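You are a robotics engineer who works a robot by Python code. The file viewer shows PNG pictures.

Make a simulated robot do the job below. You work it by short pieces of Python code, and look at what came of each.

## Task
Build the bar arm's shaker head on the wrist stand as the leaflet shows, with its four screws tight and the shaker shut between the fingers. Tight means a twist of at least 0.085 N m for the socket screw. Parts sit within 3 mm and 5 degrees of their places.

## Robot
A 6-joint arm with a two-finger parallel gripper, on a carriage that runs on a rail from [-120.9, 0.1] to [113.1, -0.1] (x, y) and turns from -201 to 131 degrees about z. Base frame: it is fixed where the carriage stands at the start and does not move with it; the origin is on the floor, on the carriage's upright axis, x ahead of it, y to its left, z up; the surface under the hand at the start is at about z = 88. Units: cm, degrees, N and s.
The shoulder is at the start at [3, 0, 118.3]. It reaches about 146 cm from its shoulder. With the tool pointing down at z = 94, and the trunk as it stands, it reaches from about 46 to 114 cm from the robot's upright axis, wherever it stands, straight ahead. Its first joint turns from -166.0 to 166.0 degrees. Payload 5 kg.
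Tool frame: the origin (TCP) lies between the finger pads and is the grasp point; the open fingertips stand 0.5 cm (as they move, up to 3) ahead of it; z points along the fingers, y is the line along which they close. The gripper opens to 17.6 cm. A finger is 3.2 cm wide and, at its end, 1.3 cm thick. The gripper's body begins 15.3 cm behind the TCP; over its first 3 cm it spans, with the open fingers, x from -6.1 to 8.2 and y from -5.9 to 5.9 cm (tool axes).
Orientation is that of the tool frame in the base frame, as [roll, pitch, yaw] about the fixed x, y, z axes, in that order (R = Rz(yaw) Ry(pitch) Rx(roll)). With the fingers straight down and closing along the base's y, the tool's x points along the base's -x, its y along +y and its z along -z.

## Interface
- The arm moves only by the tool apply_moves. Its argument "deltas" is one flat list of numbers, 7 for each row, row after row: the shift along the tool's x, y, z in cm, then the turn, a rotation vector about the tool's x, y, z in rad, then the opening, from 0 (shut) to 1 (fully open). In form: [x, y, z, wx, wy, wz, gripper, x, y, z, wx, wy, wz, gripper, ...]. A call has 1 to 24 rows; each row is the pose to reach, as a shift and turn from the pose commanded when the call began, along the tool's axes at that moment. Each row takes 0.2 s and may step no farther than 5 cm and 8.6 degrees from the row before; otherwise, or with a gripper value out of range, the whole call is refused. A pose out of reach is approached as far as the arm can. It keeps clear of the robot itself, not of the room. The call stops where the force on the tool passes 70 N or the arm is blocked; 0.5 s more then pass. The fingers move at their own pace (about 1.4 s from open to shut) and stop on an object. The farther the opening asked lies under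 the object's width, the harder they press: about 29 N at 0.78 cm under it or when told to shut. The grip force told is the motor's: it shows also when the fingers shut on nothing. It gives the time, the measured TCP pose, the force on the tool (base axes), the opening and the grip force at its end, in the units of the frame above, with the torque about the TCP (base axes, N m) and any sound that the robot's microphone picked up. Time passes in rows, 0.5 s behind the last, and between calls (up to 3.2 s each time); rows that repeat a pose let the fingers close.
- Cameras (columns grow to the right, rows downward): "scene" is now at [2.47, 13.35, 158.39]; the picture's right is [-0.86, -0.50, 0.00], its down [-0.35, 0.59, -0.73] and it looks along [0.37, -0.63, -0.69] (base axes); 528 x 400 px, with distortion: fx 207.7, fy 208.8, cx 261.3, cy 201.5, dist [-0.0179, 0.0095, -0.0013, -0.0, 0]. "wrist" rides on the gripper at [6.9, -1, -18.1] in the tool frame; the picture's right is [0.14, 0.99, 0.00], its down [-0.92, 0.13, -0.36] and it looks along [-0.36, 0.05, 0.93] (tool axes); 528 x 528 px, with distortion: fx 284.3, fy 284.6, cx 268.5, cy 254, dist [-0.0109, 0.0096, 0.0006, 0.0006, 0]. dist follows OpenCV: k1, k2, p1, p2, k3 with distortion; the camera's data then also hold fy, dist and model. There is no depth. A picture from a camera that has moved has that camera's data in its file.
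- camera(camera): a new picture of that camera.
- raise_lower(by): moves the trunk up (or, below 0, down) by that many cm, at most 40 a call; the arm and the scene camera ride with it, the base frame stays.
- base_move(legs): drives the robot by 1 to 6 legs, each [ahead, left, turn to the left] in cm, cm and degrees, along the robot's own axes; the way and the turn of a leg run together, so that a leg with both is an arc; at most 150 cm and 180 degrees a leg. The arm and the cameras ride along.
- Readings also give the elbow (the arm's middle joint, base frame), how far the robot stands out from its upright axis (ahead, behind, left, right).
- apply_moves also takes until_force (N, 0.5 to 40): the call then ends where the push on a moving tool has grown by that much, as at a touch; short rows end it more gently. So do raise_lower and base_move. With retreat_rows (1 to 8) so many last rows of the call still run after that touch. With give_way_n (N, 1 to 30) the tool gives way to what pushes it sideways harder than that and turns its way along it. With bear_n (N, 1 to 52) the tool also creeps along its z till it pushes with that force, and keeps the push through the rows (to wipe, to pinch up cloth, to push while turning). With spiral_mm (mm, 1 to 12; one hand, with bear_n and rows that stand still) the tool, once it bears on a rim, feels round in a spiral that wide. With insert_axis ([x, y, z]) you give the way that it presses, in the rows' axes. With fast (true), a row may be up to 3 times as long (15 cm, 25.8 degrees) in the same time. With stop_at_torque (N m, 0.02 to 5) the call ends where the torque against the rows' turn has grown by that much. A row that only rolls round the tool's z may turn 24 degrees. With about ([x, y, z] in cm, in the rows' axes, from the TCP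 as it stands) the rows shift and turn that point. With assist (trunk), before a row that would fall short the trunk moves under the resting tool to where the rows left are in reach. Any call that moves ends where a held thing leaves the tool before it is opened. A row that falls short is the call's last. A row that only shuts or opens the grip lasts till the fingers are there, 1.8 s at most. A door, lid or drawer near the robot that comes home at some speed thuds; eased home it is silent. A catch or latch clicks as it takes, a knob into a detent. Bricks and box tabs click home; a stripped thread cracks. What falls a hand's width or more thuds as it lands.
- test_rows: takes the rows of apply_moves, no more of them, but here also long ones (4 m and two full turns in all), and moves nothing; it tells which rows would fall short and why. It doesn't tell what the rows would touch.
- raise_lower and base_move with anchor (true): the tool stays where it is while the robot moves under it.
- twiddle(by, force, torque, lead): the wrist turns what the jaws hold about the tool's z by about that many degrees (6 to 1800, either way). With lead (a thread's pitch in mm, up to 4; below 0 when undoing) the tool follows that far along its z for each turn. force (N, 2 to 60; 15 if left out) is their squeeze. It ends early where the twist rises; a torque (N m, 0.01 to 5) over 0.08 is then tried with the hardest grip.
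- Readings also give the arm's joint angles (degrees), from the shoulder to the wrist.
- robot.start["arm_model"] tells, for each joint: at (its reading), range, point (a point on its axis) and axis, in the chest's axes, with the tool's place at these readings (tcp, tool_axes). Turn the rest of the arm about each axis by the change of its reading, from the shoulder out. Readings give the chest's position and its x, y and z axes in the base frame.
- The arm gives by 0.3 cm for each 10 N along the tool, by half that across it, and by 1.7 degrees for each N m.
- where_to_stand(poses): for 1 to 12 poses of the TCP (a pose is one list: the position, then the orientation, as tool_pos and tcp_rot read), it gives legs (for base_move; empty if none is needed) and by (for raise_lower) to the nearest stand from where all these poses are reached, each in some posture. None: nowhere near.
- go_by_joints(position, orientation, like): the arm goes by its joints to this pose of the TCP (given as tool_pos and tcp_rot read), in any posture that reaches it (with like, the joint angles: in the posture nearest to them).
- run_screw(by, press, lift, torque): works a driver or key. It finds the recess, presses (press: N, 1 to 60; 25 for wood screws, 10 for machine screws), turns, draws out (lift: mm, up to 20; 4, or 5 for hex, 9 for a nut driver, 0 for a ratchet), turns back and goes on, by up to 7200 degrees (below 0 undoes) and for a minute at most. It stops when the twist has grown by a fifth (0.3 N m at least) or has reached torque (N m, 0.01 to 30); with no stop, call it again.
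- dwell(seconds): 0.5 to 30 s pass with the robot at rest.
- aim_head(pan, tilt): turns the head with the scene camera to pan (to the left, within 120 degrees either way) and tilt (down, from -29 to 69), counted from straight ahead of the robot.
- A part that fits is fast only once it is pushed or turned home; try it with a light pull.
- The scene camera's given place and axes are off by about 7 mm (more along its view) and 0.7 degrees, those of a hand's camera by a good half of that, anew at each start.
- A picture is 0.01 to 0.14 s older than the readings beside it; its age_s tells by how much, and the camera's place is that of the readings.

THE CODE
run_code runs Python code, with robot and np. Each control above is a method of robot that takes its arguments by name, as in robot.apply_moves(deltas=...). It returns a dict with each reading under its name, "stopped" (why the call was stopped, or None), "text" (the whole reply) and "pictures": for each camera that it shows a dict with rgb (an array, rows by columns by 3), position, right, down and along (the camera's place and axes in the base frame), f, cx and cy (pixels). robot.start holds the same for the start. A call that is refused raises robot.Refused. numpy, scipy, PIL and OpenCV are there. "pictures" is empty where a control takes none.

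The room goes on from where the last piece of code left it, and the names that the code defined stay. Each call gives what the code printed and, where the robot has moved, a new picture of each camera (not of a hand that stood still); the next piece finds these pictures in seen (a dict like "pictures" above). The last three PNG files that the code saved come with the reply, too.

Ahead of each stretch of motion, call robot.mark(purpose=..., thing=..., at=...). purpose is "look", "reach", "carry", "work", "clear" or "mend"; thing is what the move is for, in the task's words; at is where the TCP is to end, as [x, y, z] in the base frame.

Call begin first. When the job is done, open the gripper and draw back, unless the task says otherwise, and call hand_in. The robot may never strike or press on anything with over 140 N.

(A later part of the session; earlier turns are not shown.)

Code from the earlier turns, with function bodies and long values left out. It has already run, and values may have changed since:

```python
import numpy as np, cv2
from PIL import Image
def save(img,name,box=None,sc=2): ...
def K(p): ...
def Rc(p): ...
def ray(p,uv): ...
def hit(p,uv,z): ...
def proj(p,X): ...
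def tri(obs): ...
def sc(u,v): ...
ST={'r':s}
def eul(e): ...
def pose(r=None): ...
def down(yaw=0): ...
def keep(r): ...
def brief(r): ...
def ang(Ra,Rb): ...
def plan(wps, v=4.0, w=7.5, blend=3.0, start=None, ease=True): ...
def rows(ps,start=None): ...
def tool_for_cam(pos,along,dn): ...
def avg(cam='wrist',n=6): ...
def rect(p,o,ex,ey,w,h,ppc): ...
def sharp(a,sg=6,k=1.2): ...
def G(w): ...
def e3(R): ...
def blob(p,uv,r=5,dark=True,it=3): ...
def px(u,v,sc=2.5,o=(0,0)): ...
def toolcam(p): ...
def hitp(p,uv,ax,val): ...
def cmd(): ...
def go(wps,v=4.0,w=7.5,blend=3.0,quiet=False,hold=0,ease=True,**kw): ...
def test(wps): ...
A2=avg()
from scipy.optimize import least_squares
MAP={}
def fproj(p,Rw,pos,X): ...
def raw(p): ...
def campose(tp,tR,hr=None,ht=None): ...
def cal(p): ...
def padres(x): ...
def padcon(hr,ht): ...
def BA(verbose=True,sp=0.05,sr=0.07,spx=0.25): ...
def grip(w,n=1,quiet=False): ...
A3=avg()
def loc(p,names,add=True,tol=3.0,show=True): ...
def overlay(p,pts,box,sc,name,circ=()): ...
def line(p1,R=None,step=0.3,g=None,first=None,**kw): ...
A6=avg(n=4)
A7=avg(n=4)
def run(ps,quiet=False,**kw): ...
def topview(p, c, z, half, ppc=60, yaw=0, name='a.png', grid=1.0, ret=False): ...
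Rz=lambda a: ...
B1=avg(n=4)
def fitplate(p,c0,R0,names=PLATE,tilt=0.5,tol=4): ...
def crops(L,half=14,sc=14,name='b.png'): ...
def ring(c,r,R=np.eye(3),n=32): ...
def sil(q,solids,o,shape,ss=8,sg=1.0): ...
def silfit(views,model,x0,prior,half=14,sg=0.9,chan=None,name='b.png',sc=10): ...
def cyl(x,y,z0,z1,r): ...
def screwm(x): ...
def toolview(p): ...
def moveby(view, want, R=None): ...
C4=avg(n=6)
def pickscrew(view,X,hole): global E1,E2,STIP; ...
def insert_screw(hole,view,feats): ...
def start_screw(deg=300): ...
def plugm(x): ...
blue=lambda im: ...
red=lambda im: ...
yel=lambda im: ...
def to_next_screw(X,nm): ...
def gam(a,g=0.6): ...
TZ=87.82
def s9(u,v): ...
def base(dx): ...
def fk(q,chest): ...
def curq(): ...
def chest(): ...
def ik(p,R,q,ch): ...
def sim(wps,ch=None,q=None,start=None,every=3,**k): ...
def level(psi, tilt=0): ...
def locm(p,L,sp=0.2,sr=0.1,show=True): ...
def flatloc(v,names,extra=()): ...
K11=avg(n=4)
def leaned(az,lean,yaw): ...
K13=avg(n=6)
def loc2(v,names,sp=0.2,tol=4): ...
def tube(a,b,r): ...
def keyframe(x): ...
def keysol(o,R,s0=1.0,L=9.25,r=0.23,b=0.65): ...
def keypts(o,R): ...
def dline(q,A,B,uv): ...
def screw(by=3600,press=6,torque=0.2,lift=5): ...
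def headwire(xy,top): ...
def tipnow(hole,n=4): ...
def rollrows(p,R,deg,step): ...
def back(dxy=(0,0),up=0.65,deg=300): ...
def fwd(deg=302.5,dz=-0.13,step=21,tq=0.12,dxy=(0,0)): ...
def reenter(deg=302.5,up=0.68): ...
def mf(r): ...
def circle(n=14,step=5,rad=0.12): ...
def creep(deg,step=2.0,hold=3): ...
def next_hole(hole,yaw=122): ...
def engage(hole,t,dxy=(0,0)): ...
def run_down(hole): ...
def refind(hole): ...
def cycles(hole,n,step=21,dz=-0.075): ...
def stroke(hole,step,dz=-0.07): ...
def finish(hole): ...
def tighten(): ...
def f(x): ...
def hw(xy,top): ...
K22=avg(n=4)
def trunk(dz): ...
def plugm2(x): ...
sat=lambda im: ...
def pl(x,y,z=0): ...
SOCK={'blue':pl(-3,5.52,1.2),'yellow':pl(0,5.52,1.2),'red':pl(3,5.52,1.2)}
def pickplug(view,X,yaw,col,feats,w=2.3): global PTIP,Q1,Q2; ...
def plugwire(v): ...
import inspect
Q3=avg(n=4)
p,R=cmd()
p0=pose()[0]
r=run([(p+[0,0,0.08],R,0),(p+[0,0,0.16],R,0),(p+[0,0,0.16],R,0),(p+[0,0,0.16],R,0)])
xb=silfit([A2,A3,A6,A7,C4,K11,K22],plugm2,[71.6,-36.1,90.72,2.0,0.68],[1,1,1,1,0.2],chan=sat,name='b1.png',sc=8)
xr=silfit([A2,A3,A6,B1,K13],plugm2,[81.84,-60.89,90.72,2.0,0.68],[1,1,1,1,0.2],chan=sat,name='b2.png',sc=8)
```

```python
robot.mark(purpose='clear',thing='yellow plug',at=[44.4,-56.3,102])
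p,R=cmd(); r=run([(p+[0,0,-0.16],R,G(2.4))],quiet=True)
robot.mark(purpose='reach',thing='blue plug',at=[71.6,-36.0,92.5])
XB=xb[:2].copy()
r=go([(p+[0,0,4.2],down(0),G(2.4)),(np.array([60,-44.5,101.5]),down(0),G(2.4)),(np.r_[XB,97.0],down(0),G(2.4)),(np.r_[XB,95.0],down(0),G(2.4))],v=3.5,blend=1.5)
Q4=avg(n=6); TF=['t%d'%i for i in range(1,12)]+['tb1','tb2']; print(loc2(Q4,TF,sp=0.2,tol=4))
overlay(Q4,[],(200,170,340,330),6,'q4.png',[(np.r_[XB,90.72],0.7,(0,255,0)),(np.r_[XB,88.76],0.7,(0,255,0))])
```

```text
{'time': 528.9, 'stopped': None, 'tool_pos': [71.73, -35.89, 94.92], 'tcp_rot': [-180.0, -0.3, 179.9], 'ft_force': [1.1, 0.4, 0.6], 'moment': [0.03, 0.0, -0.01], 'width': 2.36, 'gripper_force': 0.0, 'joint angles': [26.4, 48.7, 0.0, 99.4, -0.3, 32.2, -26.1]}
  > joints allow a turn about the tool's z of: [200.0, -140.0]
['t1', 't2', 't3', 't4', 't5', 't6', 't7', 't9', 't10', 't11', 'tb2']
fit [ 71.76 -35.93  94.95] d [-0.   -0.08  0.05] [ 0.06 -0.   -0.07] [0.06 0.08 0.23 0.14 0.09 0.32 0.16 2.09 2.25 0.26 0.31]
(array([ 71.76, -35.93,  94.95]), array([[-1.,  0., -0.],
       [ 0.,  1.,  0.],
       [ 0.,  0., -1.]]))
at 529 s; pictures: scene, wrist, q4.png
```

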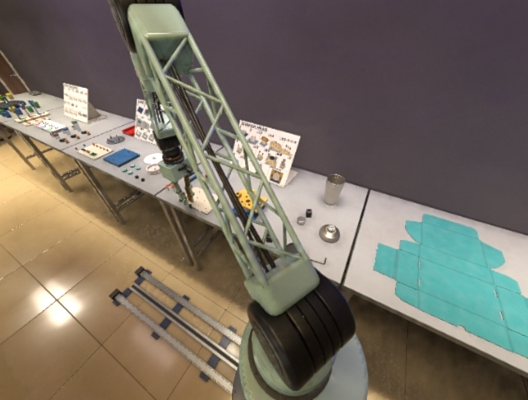

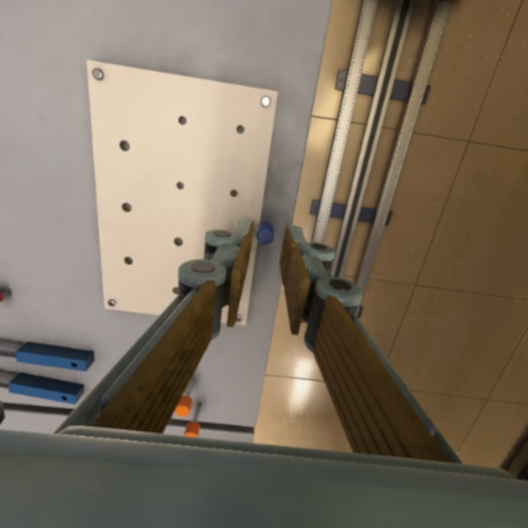

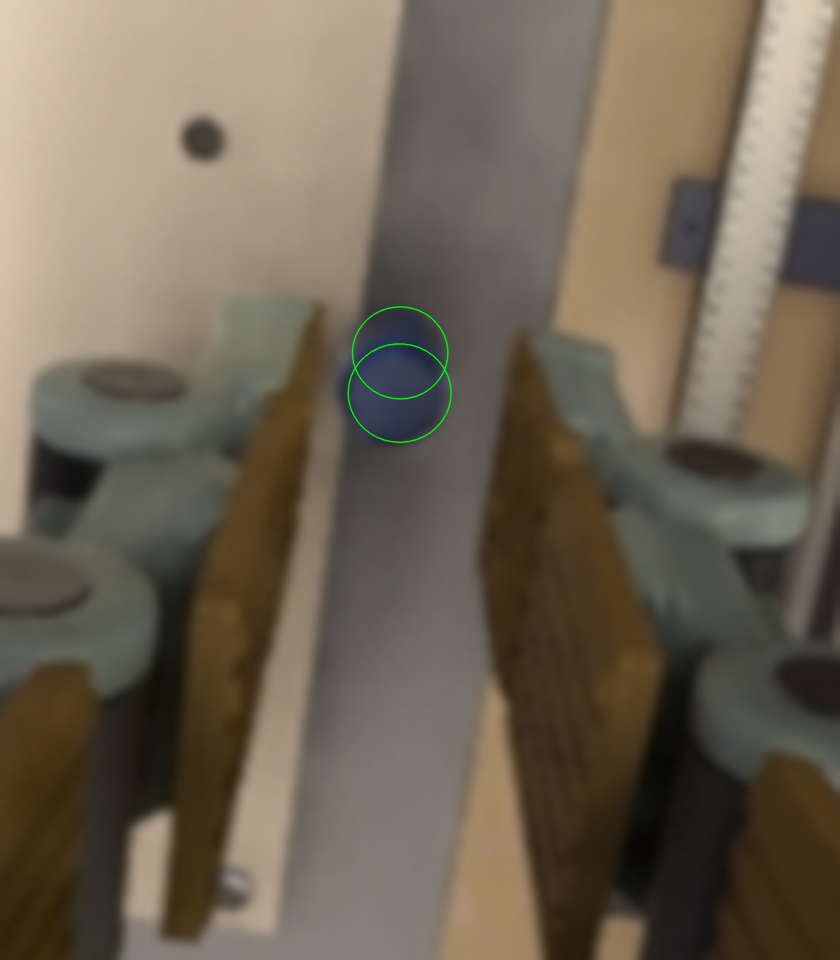

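```python
TF2=['t1','t2','t3','t4','t5','t6','t7','t11','tb1','tb2']
loc2(Q4,TF2,sp=0.2,tol=3)
XB=np.array([71.58,-36.06])
pickplug(Q4,XB,0,'blue',TF2,w=2.4)
PF2=['t1','t2','t4','t5','t6','t11','tb1','tb2','hBR','hFR','hFL','hBL','dRt','dFt']
tp,tR=loc2(Q2,PF2,sp=0.2,tol=3); print(tp,tp+tR@PTIP,SOCK['blue'])
overlay(Q2,[SOCK[c] for c in SOCK],(225,130,315,280),7,'q3.png',plugwire(Q2)+[(SOCK[c],0.9,(0,255,0)) for c in SOCK])
```

```text
['t1', 't2', 't3', 't4', 't5', 't6', 't7', 't11', 'tb2']
fit [ 71.76 -35.94  94.91] d [-0.01 -0.09  0.01] [ 0.    0.02 -0.02] [0.08 0.04 0.11 0.07 0.02 0.19 0.05 0.17 0.47]
{'time': 531.0, 'stopped': None, 'tool_pos': [71.46, -36.04, 92.5], 'tcp_rot': [179.9, -0.2, 179.9], 'ft_force': [-0.9, -0.5, 0.2], 'moment': [-0.02, 0.0, 0.0], 'width': 1.52, 'gripper_force': 28.8, 'joint angles': [26.6, 50.3, 0.0, 99.7, 0.0, 30.2, -26.5]}
  > mean force: [0.14, 0.13, 0.05]
  > joints allow a turn about the tool's z of: [200.0, -140.0]
['t1', 't2', 't3', 't4', 't5', 't6', 't7', 't11', 'tb2']
fit [ 71.5  -36.08  92.57] d [0.06 0.04 0.05] [-0.01  0.01 -0.01] [0.1  0.06 0.1  0.08 0.05 0.16 0.16 0.19 0.38]
tip in tool [-0.1   0.02  4.75]
{'time': 534.5, 'stopped': None, 'tool_pos': [47.11, -56.15, 100.52], 'tcp_rot': [179.9, -0.2, 179.9], 'ft_force': [-0.2, -0.4, -0.1], 'moment': [-0.04, -0.05, -0.04], 'width': 1.52, 'gripper_force': 28.8, 'joint angles': [49.7, 41.1, 0.0, 109.1, -0.2, 30.0, -49.5]}
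  > joints allow a turn about the tool's z of: [220.0, -120.0]
['t2', 't4', 't5', 'hBR', 'hFR', 'hFL', 'hBL', 'dRt', 'dFt']
fit [ 47.14 -56.1  100.59] d [-0.    0.    0.08] [ 0.04 -0.03  0.05] [0.75 2.88 2.25 0.13 0.15 0.12 0.21 0.5  0.61]
[ 47.14 -56.1  100.59] [ 47.22 -56.09  95.83] [ 47.36 -56.25  95.  ]
at 534 s; pictures: scene, wrist, q3.png
```

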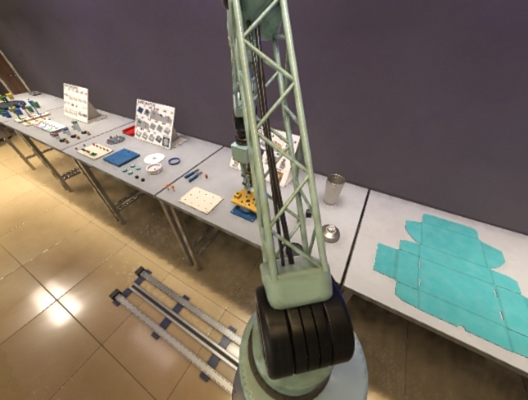

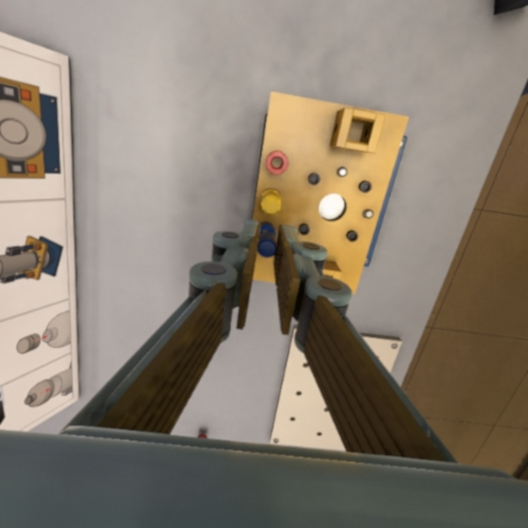

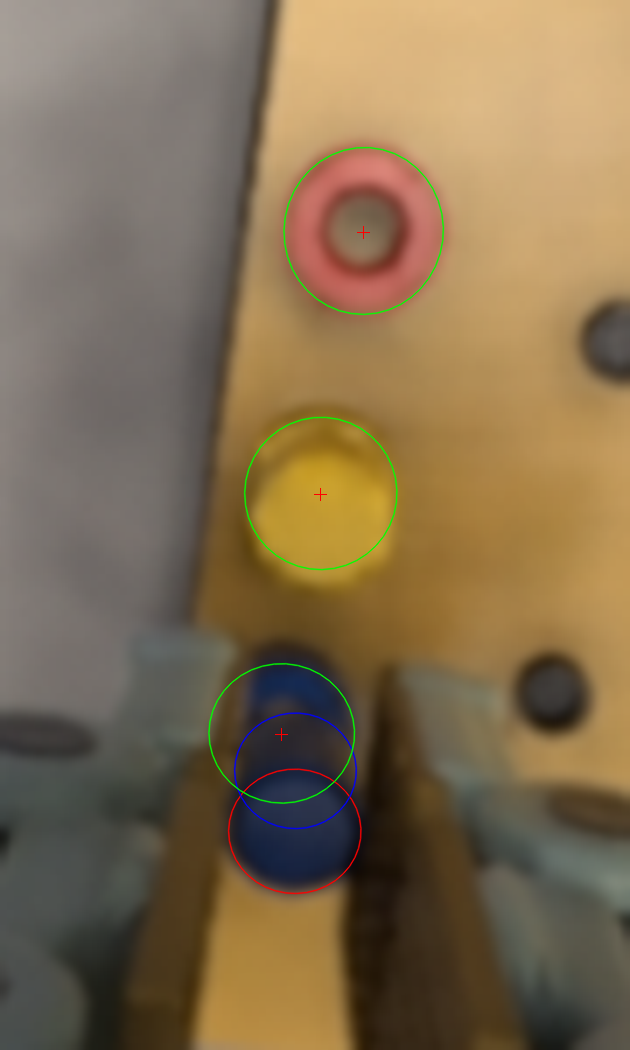

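```python
def pressplug(view,col,dxy=(0,0)):
    tp,tR=view['fit']; tip=tp+tR@PTIP; d=SOCK[col]-tip; d[:2]+=dxy
    p,R=cmd(); p0=pose()[0]
    robot.mark(purpose='work',thing=col+' plug',at=[float(SOCK[col][0]),float(SOCK[col][1]),98.7])
    r=line(p+[d[0],d[1],d[2]-0.94-0.7],step=0.13,first=p+[d[0],d[1],-0.2],until_force=13)
    print('moved',pose()[0]-p0,'expected',d+[0,0,-0.94]); return r
r=pressplug(Q2,'blue',(-0.02,0.0))
```

```text
{'time': 538.5, 'stopped': "stopped in row 18: the force on the tool changed by as much as was asked; the commanded pose now lies on the row's line, as far along as the tool got", 'tool_pos': [47.3, -56.28, 98.7], 'tcp_rot': [179.6, -0.2, 179.9], 'ft_force': [-1.4, 1.4, 0.3], 'moment': [0.0, -0.05, -0.04], 'width': 1.52, 'gripper_force': 28.6, 'joint angles': [49.7, 42.5, 0.0, 108.8, -0.1, 29.1, -49.6]}
  > joints allow a turn about the tool's z of: [220.0, -120.0]
  > heard: snap
  > stopped in row 18: the force on the tool changed by as much as was asked; the commanded pose now lies on the row's line, as far along as the tool got
moved [ 0.19 -0.13 -1.82] expected [ 0.12 -0.16 -1.77]
at 538 s; pictures: scene, wrist
```

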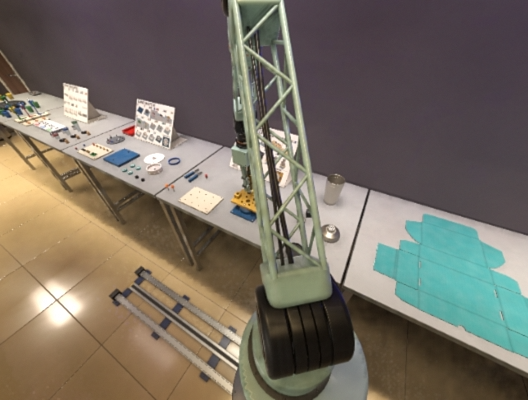

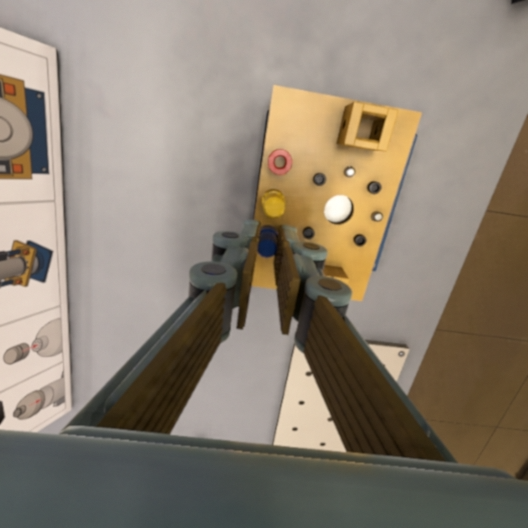

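```python
def pullcheck(d=0.16,ax=(0,0,1)):
    p,R=cmd(); p0=pose()[0]; ax=np.array(ax,float); g=ST['g']
    r=run([(p+ax*d/2,R,g),(p+ax*d,R,g),(p+ax*d,R,g),(p+ax*d,R,g)],quiet=True); print('pull',mf(r),pose()[0]-p0); return mf(r)@ax
f=pullcheck()
XR=xr[:2].copy()
if f<-2:
    robot.mark(purpose='clear',thing='blue plug',at=[47.3,-56.3,102])
    p,R=cmd(); r=run([(p+[0,0,-0.16],R,G(2.4))],quiet=True)
    robot.mark(purpose='reach',thing='red plug',at=[81.85,-60.9,92.5])
    r=go([(p+[0,0,4.2],down(0),G(2.4)),(np.array([66,-58.5,101.0]),down(0),G(2.4)),(np.r_[XR,97.0],down(0),G(2.4)),(np.r_[XR,95.0],down(0),G(2.4))],v=3.5,blend=1.5)
    Q5=avg(n=6); print(loc2(Q5,TF,sp=0.2,tol=4))
    overlay(Q5,[],(200,170,340,330),6,'q4.png',[(np.r_[XR,90.72],0.7,(0,255,0)),(np.r_[XR,88.76],0.7,(0,255,0))])
```

```text
pull [-1.73  2.76 -2.31] [ 0.01 -0.01  0.01]
{'time': 543.5, 'stopped': None, 'tool_pos': [82.03, -60.79, 94.83], 'tcp_rot': [179.8, -0.4, 179.9], 'ft_force': [0.0, 0.2, 0.2], 'moment': [-0.03, -0.01, 0.01], 'width': 2.36, 'gripper_force': 0.1, 'joint angles': [36.4, 64.4, 0.0, 59.0, -0.1, 57.0, -36.4]}
  > joints allow a turn about the tool's z of: [200.0, -130.0]
['t1', 't2', 't3', 't7', 't8', 't9']
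fit [ 81.9  -60.83  94.83] d [-0.02  0.02  0.06] [0.   0.01 0.  ] [0.07 0.09 0.07 0.16 0.03 0.07]
(array([ 81.9 , -60.83,  94.83]), array([[-1.  ,  0.  , -0.01],
       [ 0.  ,  1.  ,  0.  ],
       [ 0.01,  0.  , -1.  ]]))
at 543 s; pictures: scene, wrist, q4.png
```

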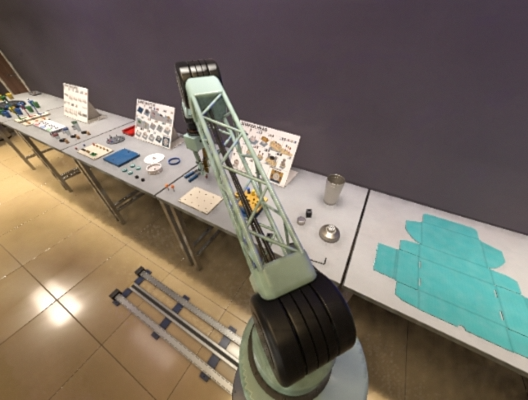

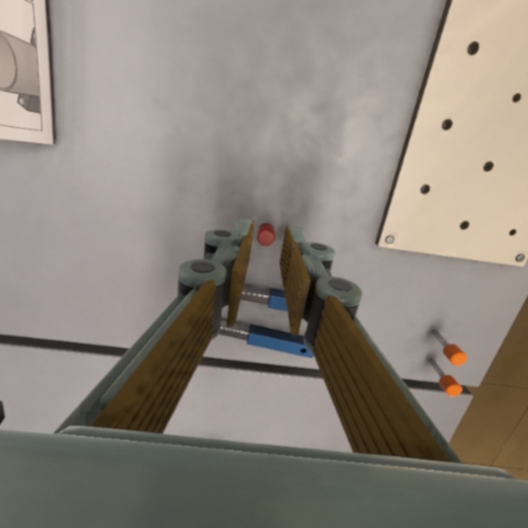

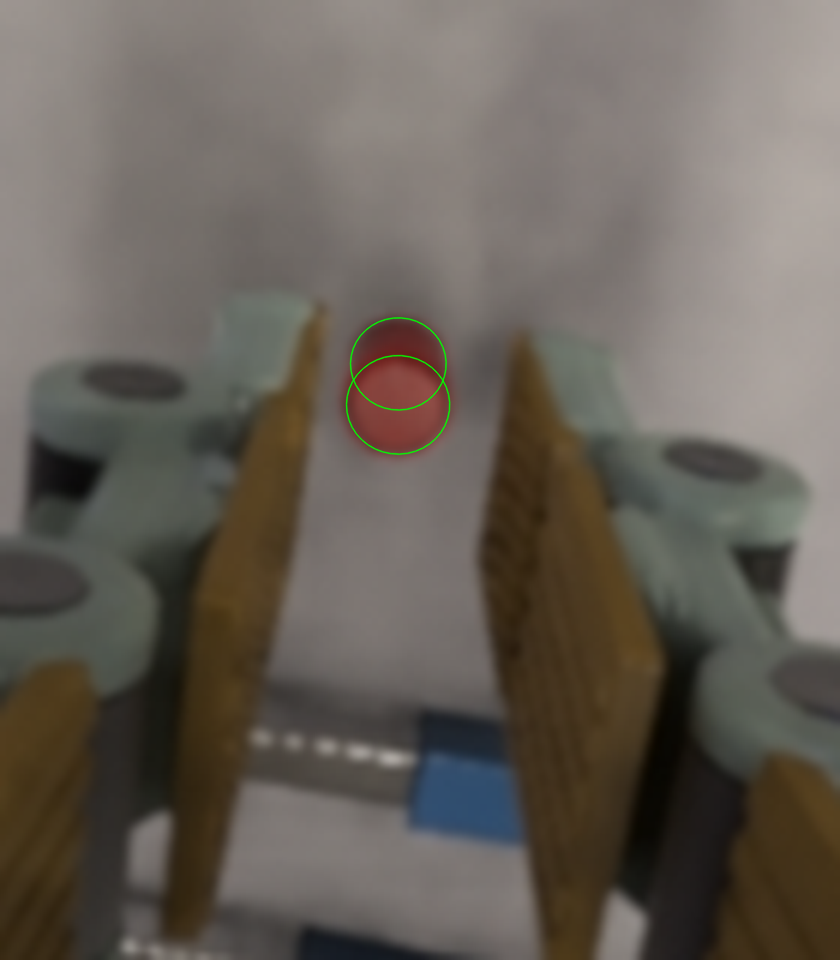

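```python
pickplug(Q5,XR,0,'red',['t1','t2','t3','t7','t8','t9'],w=2.4); Q6=Q1
PF3=['hBR','hFR','hFL','hBL','dRt','dFt','t5','t6','tb1','tb2','t11']
tp,tR=loc2(Q2,PF3,sp=0.2,tol=2); print(tp,tp+tR@PTIP,SOCK['red'])
overlay(Q2,[SOCK[c] for c in SOCK],(225,190,315,320),8,'q3.png',plugwire(Q2)+[(SOCK['red'],0.9,(0,255,0))]+[(SOCK[c]+[0,0,2],0.7,(0,255,0)) for c in ['yellow','blue']])
```

```text
{'time': 545.7, 'stopped': None, 'tool_pos': [81.87, -60.93, 92.6], 'tcp_rot': [179.9, -0.2, 179.9], 'ft_force': [-1.2, -0.5, -0.2], 'moment': [0.01, -0.02, 0.04], 'width': 1.48, 'gripper_force': 27.9, 'joint angles': [36.5, 65.6, 0.0, 59.2, 0.0, 55.4, -36.5]}
  > mean force: [0.26, -0.41, -0.12]
  > joints allow a turn about the tool's z of: [200.0, -130.0]
['t1', 't2', 't3', 't7', 't8']
fit [ 81.86 -60.99  92.64] d [ 0.   -0.04  0.07] [ 0.02 -0.01  0.01] [0.01 0.05 0.05 0.06 0.06]
tip in tool [-0.01  0.08  4.82]
{'time': 549.8, 'stopped': None, 'tool_pos': [41.53, -55.9, 100.45], 'tcp_rot': [179.9, -0.2, 179.9], 'ft_force': [1.3, 0.6, -0.2], 'moment': [-0.04, 0.04, 0.0], 'width': 1.48, 'gripper_force': 28.4, 'joint angles': [53.3, 39.2, 0.0, 114.1, -0.1, 26.9, -53.2]}
  > joints allow a turn about the tool's z of: [220.0, -120.0]
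['hFR', 'dRt', 'dFt', 't5', 'tb2', 't11']
fit [ 41.45 -55.89 100.49] d [-0.05  0.02  0.08] [ 0.01  0.03 -0.09] [0.08 0.98 0.51 1.39 1.12 0.07]
[ 41.45 -55.89 100.49] [ 41.44 -55.88  95.67] [ 41.36 -56.15  95.  ]
at 550 s; pictures: scene, wrist, q3.png
```

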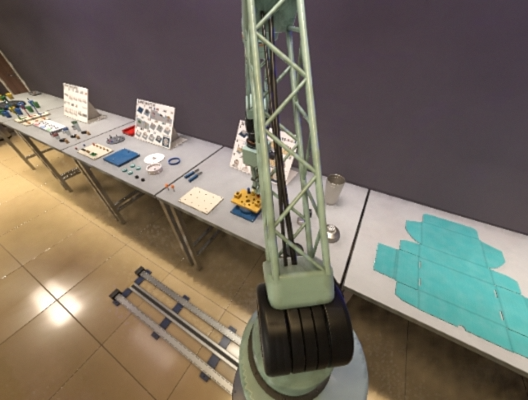

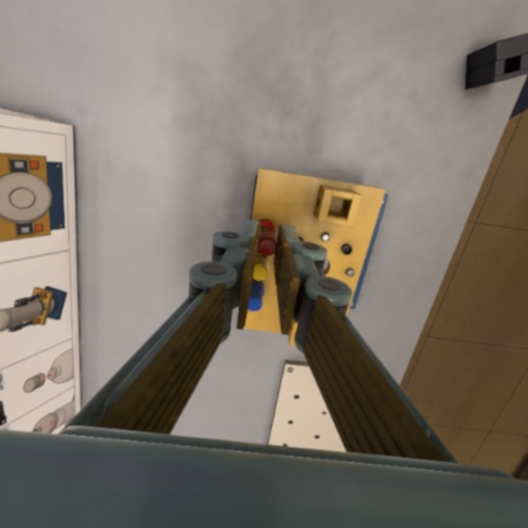

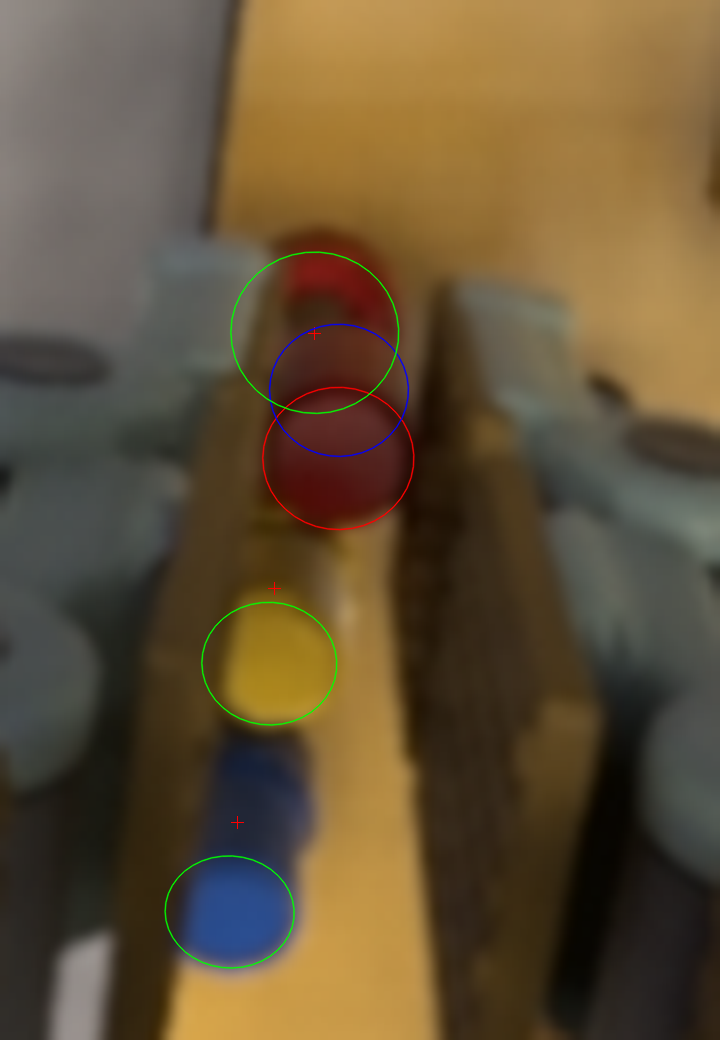

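```python
Q7=Q2
r=pressplug(Q2,'red',(-0.02,0.04))
if 'snap' in r['text']: f=pullcheck(0.2)
```

```text
{'time': 554.1, 'stopped': "stopped in row 18: the force on the tool changed by as much as was asked; the commanded pose now lies on the row's line, as far along as the tool got", 'tool_pos': [41.43, -56.15, 98.74], 'tcp_rot': [179.9, -0.2, 179.9], 'ft_force': [0.4, 0.1, -0.5], 'moment': [-0.02, 0.02, -0.03], 'width': 1.48, 'gripper_force': 29.1, 'joint angles': [53.4, 40.6, 0.0, 114.2, -0.2, 25.4, -53.3]}
  > joints allow a turn about the tool's z of: [220.0, -120.0]
  > heard: snap
  > stopped in row 18: the force on the tool changed by as much as was asked; the commanded pose now lies on the row's line, as far along as the tool got
moved [-0.1  -0.25 -1.71] expected [-0.1  -0.24 -1.61]
pull [ 0.09 -0.43 -5.95] [0.   0.   0.01]
at 555 s; pictures: scene, wrist
```

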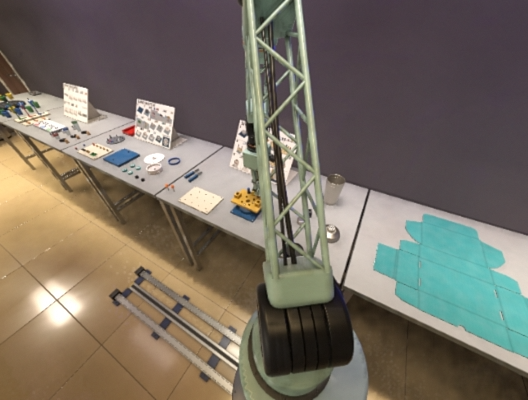

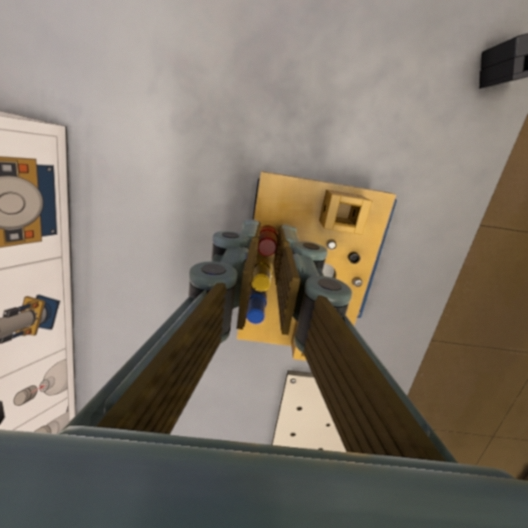

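```python
V={k:v for k,v in globals().items() if isinstance(v,dict) and 'rgb' in v and 'position' in v}
def vis(X,mind=0):
    out=[]
    for k,v in V.items():
        if v['rgb'].shape[0]!=528 or 'tp' not in v: continue
        q=cal(v); d=(np.array(X)-q['position'])@q['along']
        if d<5: continue
        uv=proj(q,np.array(X,float))[0]
        if 10<uv[0]<518 and 10<uv[1]<425: out.append((round(float(d),1),k,uv.round().astype(int).tolist(),'fit' in v))
    return sorted(out)
print(vis([91,-58,89]))
import os; print(sorted(os.listdir('.')))
```

```text
[(26.2, 'Q1', [285, 337], True), (26.2, 'Q6', [285, 337], True), (27.0, 'A7', [101, 336], True), (28.2, 'Q5', [282, 323], True), (28.7, 'A3', [103, 377], True), (28.9, 'A6', [113, 325], True), (30.5, 'Q4', [39, 374], True), (30.9, 'A2', [115, 360], True), (33.9, 'K13', [32, 316], True), (33.9, 'q13', [32, 316], True), (42.5, 'K17', [16, 376], True), (42.5, 'K17g', [16, 376], True), (45.0, 'K16', [47, 388], True), (45.4, 'K22', [167, 187], True), (46.5, 'A1', [175, 414], True), (47.0, 'K11', [166, 208], True), (47.0, 'K12', [166, 208], True), (47.0, 'K9c', [166, 208], True), (47.0, 'q12', [166, 208], True), (47.5, 'K10', [165, 217], True), (47.7, 'K21', [174, 184], True), (47.7, 'g21', [174, 184], True), (48.0, 'K9', [165, 219], True), (48.0, 'K9g', [165, 219], True), (65.2, 'W0', [230, 352], True)]
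['.link', '.mark', '.new', '.shown', 'a.png', 'b.png', 'b1.png', 'b2.png', 'c.png', 'leaf.png', 'now.json', 'pics', 'printed.txt', 'q3.png', 'q4.png', 's.png', 'w.png']
at 555 s; pictures: none, as the robot has not moved
```

```python
def boxpts(c,R,lo,hi):
    return np.array([np.array(c)+R@np.array([x,y,z]) for x in (lo[0],hi[0]) for y in (lo[1],hi[1]) for z in (lo[2],hi[2])])
EDG=[(0,1),(2,3),(4,5),(6,7),(0,2),(1,3),(4,6),(5,7),(0,4),(1,5),(2,6),(3,7)]
def wire(P): return [P[[a,b]] for a,b in EDG]
def fingm(x):  # x,y of the blue end, azimuth toward the blue end, blue length, width, height
    R=Rz(x[2]); c=[x[0],x[1],TZ]
    return [boxpts(c,R,[-x[3],-x[4]/2,0],[0,x[4]/2,x[5]])]
blue=lambda im: np.clip((im[...,2]-im[...,0])/(im[...,2]+im[...,0]+1)*400,-20,110)
for k in ['A7','A3','A6','Q4','A2']:
    pass
ims=[]
for v in [A7,A6,A3,Q4,Q5,Q6]:
    ims.append(topview(v,(91,-58),TZ+1.45,(6,7.5),ppc=40,name=None))
Image.fromarray(np.vstack([np.hstack(ims[:3]),np.hstack(ims[3:])])).save('a.png')
```

```text
at 555 s; pictures: a.png
```

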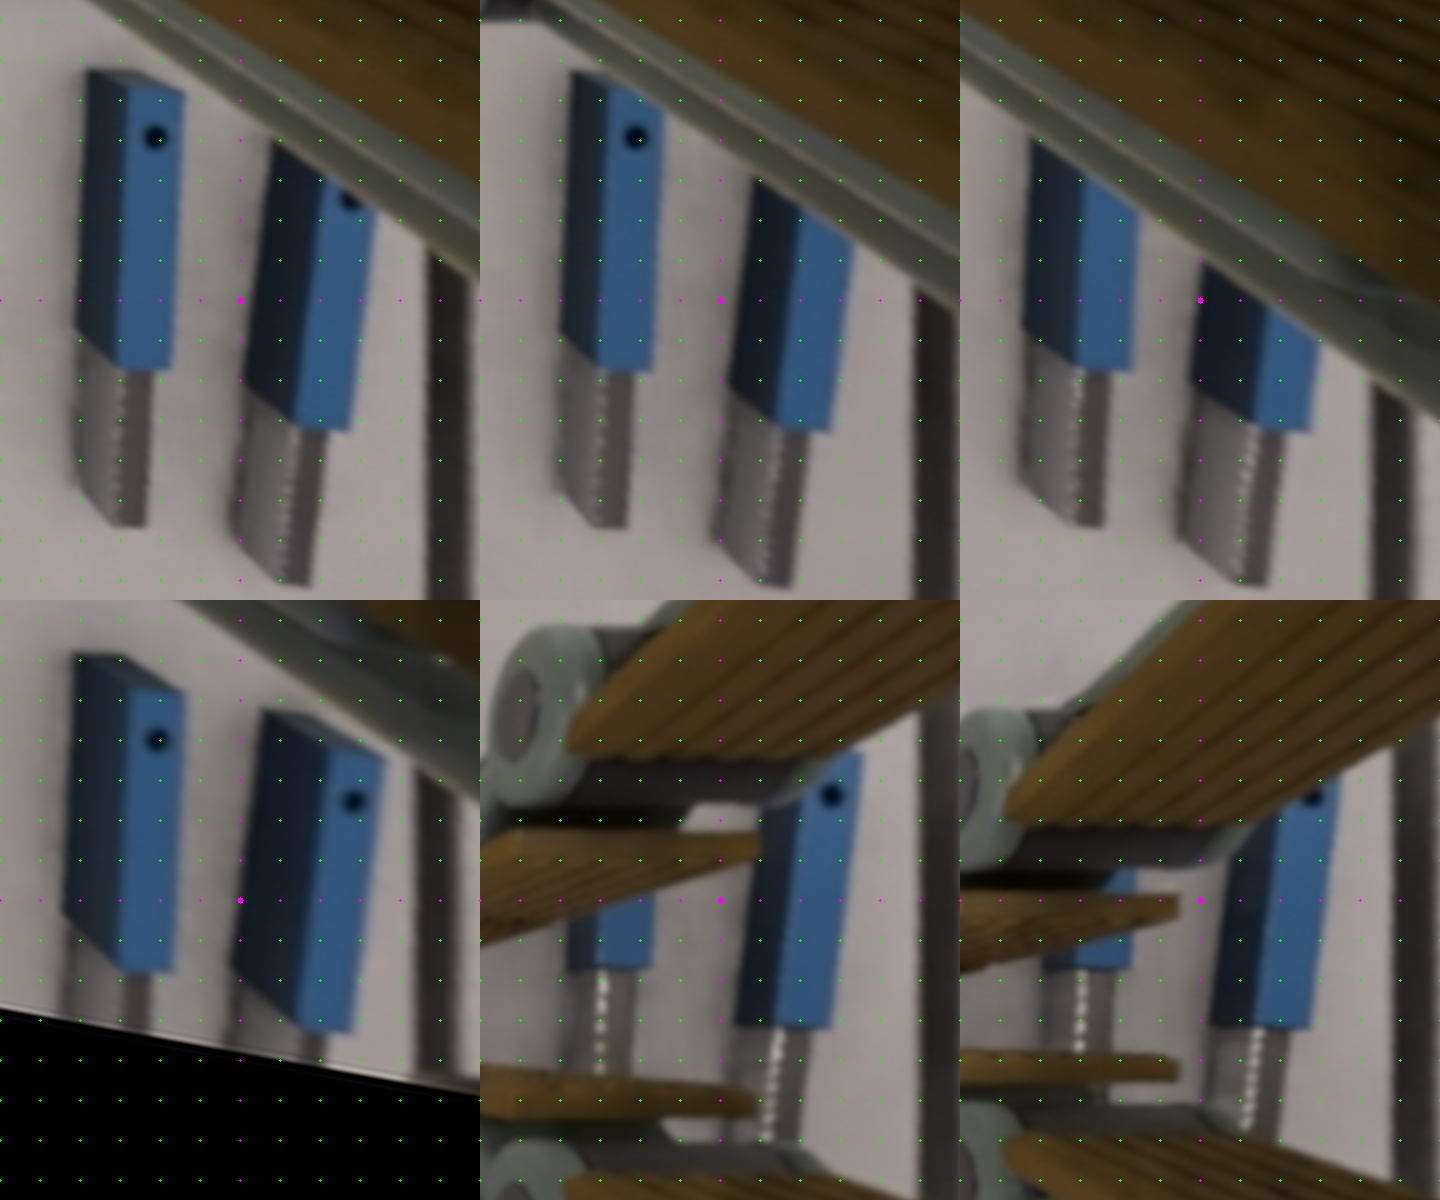

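View /tmp/leaf.png

```text
The path /tmp/leaf.png does not exist. Please provide a valid path.
```

```python
f1=silfit([A7,Q4,K22,K13],fingm,[88.85,-52.65,87.5,7.0,1.4,1.6],[1,1,5,1,0.5,0.5],chan=blue,name='b1.png',sc=5); print(f1)
print(os.getcwd())
Image.open('leaf.png').save('c.png'); print(Image.open('leaf.png').size)
```

```text
[ 88.89 -52.88  87.17   6.8    1.13   1.63]
/workdir/runs/start0
(1472, 1088)
at 555 s; pictures: b1.png, c.png
```

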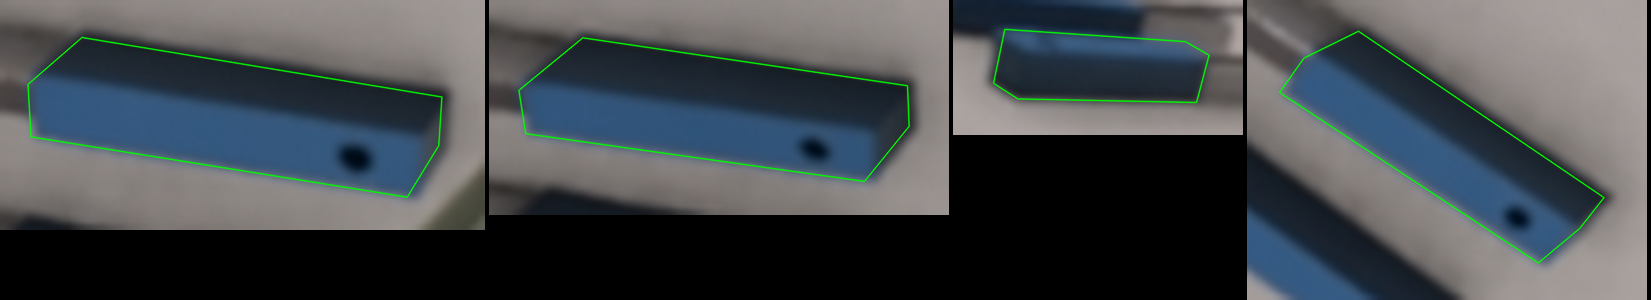

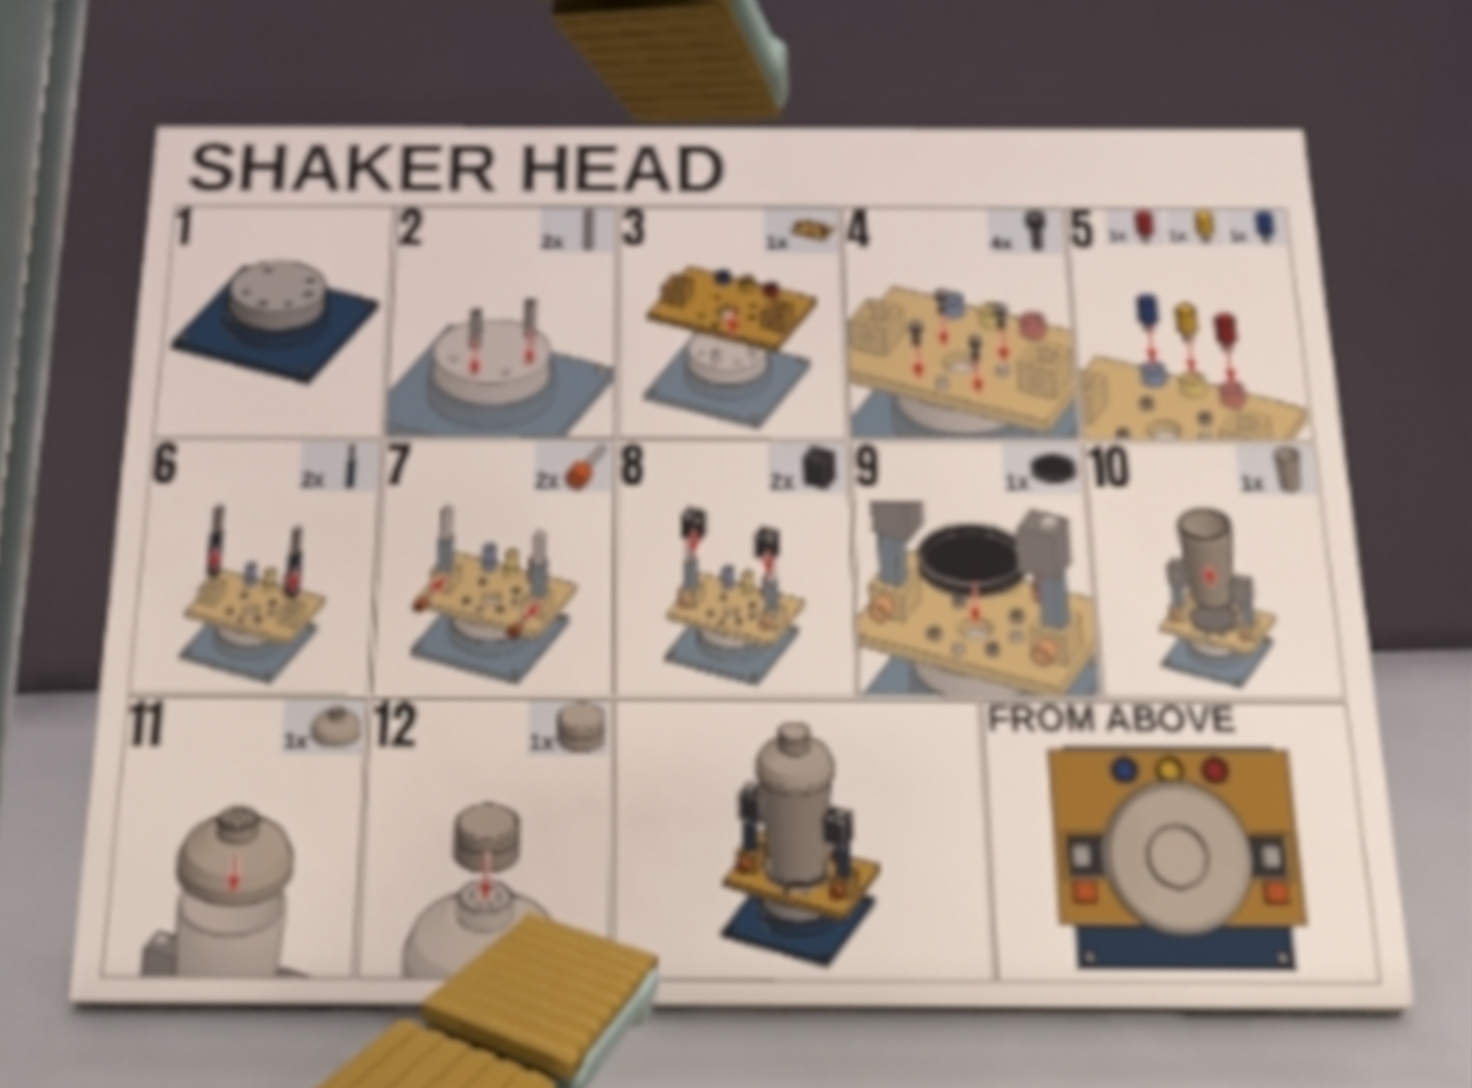

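```python
FAC=[(0,1,3,2),(4,6,7,5),(0,4,5,1),(2,3,7,6),(0,2,6,4),(1,5,7,3)]
def faces(q,boxes):
    out=[]
    for P in sorted(boxes,key=lambda P:-np.linalg.norm(P.mean(0)-q['position'])):
        c=P.mean(0); k=[i for i,b in enumerate(boxes) if b is P][0]
        for j,f in enumerate(FAC):
            F=P[list(f)]; n=F.mean(0)-c
            if n@(q['position']-F.mean(0))>0: out.append((k*6+j,F))
    return out
def rend(q,polys,nlab,o,shape,ss=6,sg=0.9):
    Rw=Rc(q); lab=np.full((shape[0]*ss,shape[1]*ss),255,np.uint8)
    for k,F in polys:
        uv=(fproj(q,Rw,q['position'],F)-o+0.5)*ss-0.5; cv2.fillPoly(lab,[(uv*16).round().astype(np.int32)],int(k),8,4)
    M=[cv2.GaussianBlur(cv2.resize((lab==k).astype(np.float32),(shape[1],shape[0]),interpolation=cv2.INTER_AREA),(0,0),sg) for k in nlab]
    return np.array(M)
def facefit(views,model,x0,prior,name='b.png',sc=6,pad=4,sg=0.9,polyf=None,hs=None):
    D=[]; x0=np.array(x0,float); prior=np.array(prior,float)
    polyf=polyf or (lambda q,x:faces(q,model(x)))
    for p in views:
        q=cal(p) if 'tp' in p and not p.get('istool') else p; pol=polyf(q,x0); uv=proj(q,np.vstack([F for k,F in pol])); o=np.floor(uv.min(0)-pad-2).astype(int).clip(0); e=np.ceil(uv.max(0)+pad+3).astype(int).clip(0,528)
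        im=p['rgb'][o[1]:e[1],o[0]:e[0]].astype(float); labs=sorted({k for k,F in pol})
        m=rend(q,pol,labs,o,im.shape[:2]).sum(0)>0.3; m=cv2.dilate(m.astype(np.uint8),np.ones((2*pad+1,)*2))>0
        if 'mask' in p: m&=p['mask'][o[1]:e[1],o[0]:e[0]]
        D.append((q,o,im,labs,m))
    def res(x):
        out=[]
        for q,o,im,labs,m in D:
            M=rend(q,polyf(q,x),labs,o,im.shape[:2],sg=sg); b=1-M.sum(0); yy,xx=np.mgrid[:im.shape[0],:im.shape[1]]/50
            A=np.concatenate([M,[b,b*xx,b*yy]]).transpose(1,2,0)[m]; c=np.linalg.lstsq(A,im[m],rcond=None)[0]; out.append((A@c-im[m]).ravel()/10)
        return np.concatenate(out+[(x-x0)/prior])
    def jac(x):
        J=[]
        for i in range(len(x)):
            h=np.zeros(len(x)); h[i]=0.03 if prior[i]<1.01 else 0.4; J.append((res(x+h)-res(x-h))/(2*h[i]))
        return np.array(J).T
    x=least_squares(res,x0,jac=jac,max_nfev=20,loss='soft_l1').x
    if name:
        ims=[]
        for q,o,im,labs,m in D:
            I=np.array(Image.fromarray(gam(im.astype(np.uint8))).resize((im.shape[1]*sc,im.shape[0]*sc),Image.LANCZOS))
            for k,F in polyf(q,x):
                uv=(proj(q,F)-o+.5)*sc-.5; cv2.polylines(I,[(uv*16).round().astype(np.int32)],True,(0,255,0),1,cv2.LINE_AA,4)
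            ims.append(I)
        W=max(i.shape[1] for i in ims); Image.fromarray(np.vstack([np.pad(i,((0,4),(0,W-i.shape[1]),(0,0))) for i in ims])).save(name)
    return x
def fingm2(x): # blue end x,y, az, L, w, h, steel L, w, h
    R=Rz(x[2]); c=[x[0],x[1],TZ+x[5]/2]
    return [boxpts(c,R,[-x[3],-x[4]/2,-x[5]/2],[0,x[4]/2,x[5]/2]),boxpts(c,R,[-x[3]-x[6],-x[7]/2,-x[8]/2],[-x[3],x[7]/2,x[8]/2])]
f1=facefit([A7,Q4,K13],fingm2,[88.85,-52.7,87.3,7.0,1.4,1.7,4.0,0.9,1.3],[1,1,5,1,0.5,0.5,0.5,0.5,0.5],name='b1.png',sc=7,pad=2); print(f1)
```

```text
[ 88.85 -52.73  86.55   6.94   1.38   1.54   3.88   1.2    1.1 ]
at 555 s; pictures: b1.png
```

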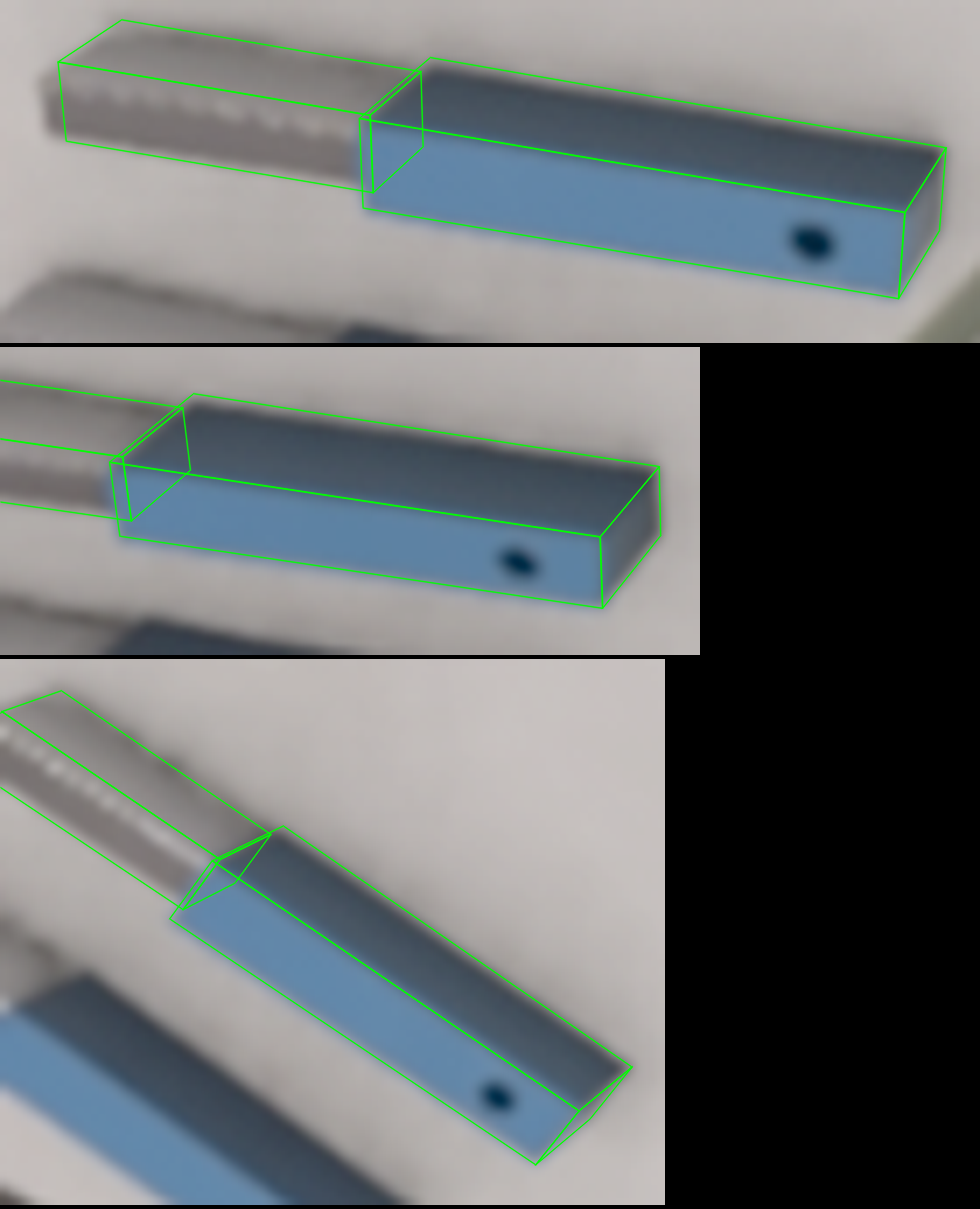

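```python
SR=pl(6.2,0,2.4); SL=pl(-6.2,0,2.4); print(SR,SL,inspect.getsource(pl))
print(vis(SR)[:12]); print(vis(SL)[:14])
ims=[topview(v,SR[:2],96.2,2,ppc=100,yaw=179.12-180,name=None,grid=0.5) for v in [Q3,Q7]]
Image.fromarray(np.hstack(ims)).save('a.png')
```

```text
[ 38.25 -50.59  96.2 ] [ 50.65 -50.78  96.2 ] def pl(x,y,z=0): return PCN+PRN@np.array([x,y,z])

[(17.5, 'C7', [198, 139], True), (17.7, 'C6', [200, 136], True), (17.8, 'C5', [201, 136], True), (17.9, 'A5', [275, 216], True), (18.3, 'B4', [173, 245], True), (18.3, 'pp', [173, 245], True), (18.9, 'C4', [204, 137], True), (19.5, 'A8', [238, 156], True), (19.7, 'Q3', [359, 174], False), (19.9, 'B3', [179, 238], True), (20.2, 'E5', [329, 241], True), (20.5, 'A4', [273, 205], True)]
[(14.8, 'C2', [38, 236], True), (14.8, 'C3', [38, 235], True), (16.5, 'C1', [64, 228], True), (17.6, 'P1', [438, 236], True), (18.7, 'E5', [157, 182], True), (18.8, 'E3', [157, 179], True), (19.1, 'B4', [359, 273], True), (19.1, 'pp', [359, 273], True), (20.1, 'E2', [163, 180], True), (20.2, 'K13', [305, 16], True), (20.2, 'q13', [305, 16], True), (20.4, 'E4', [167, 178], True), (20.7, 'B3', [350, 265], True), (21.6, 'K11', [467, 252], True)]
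at 555 s; pictures: a.png
```

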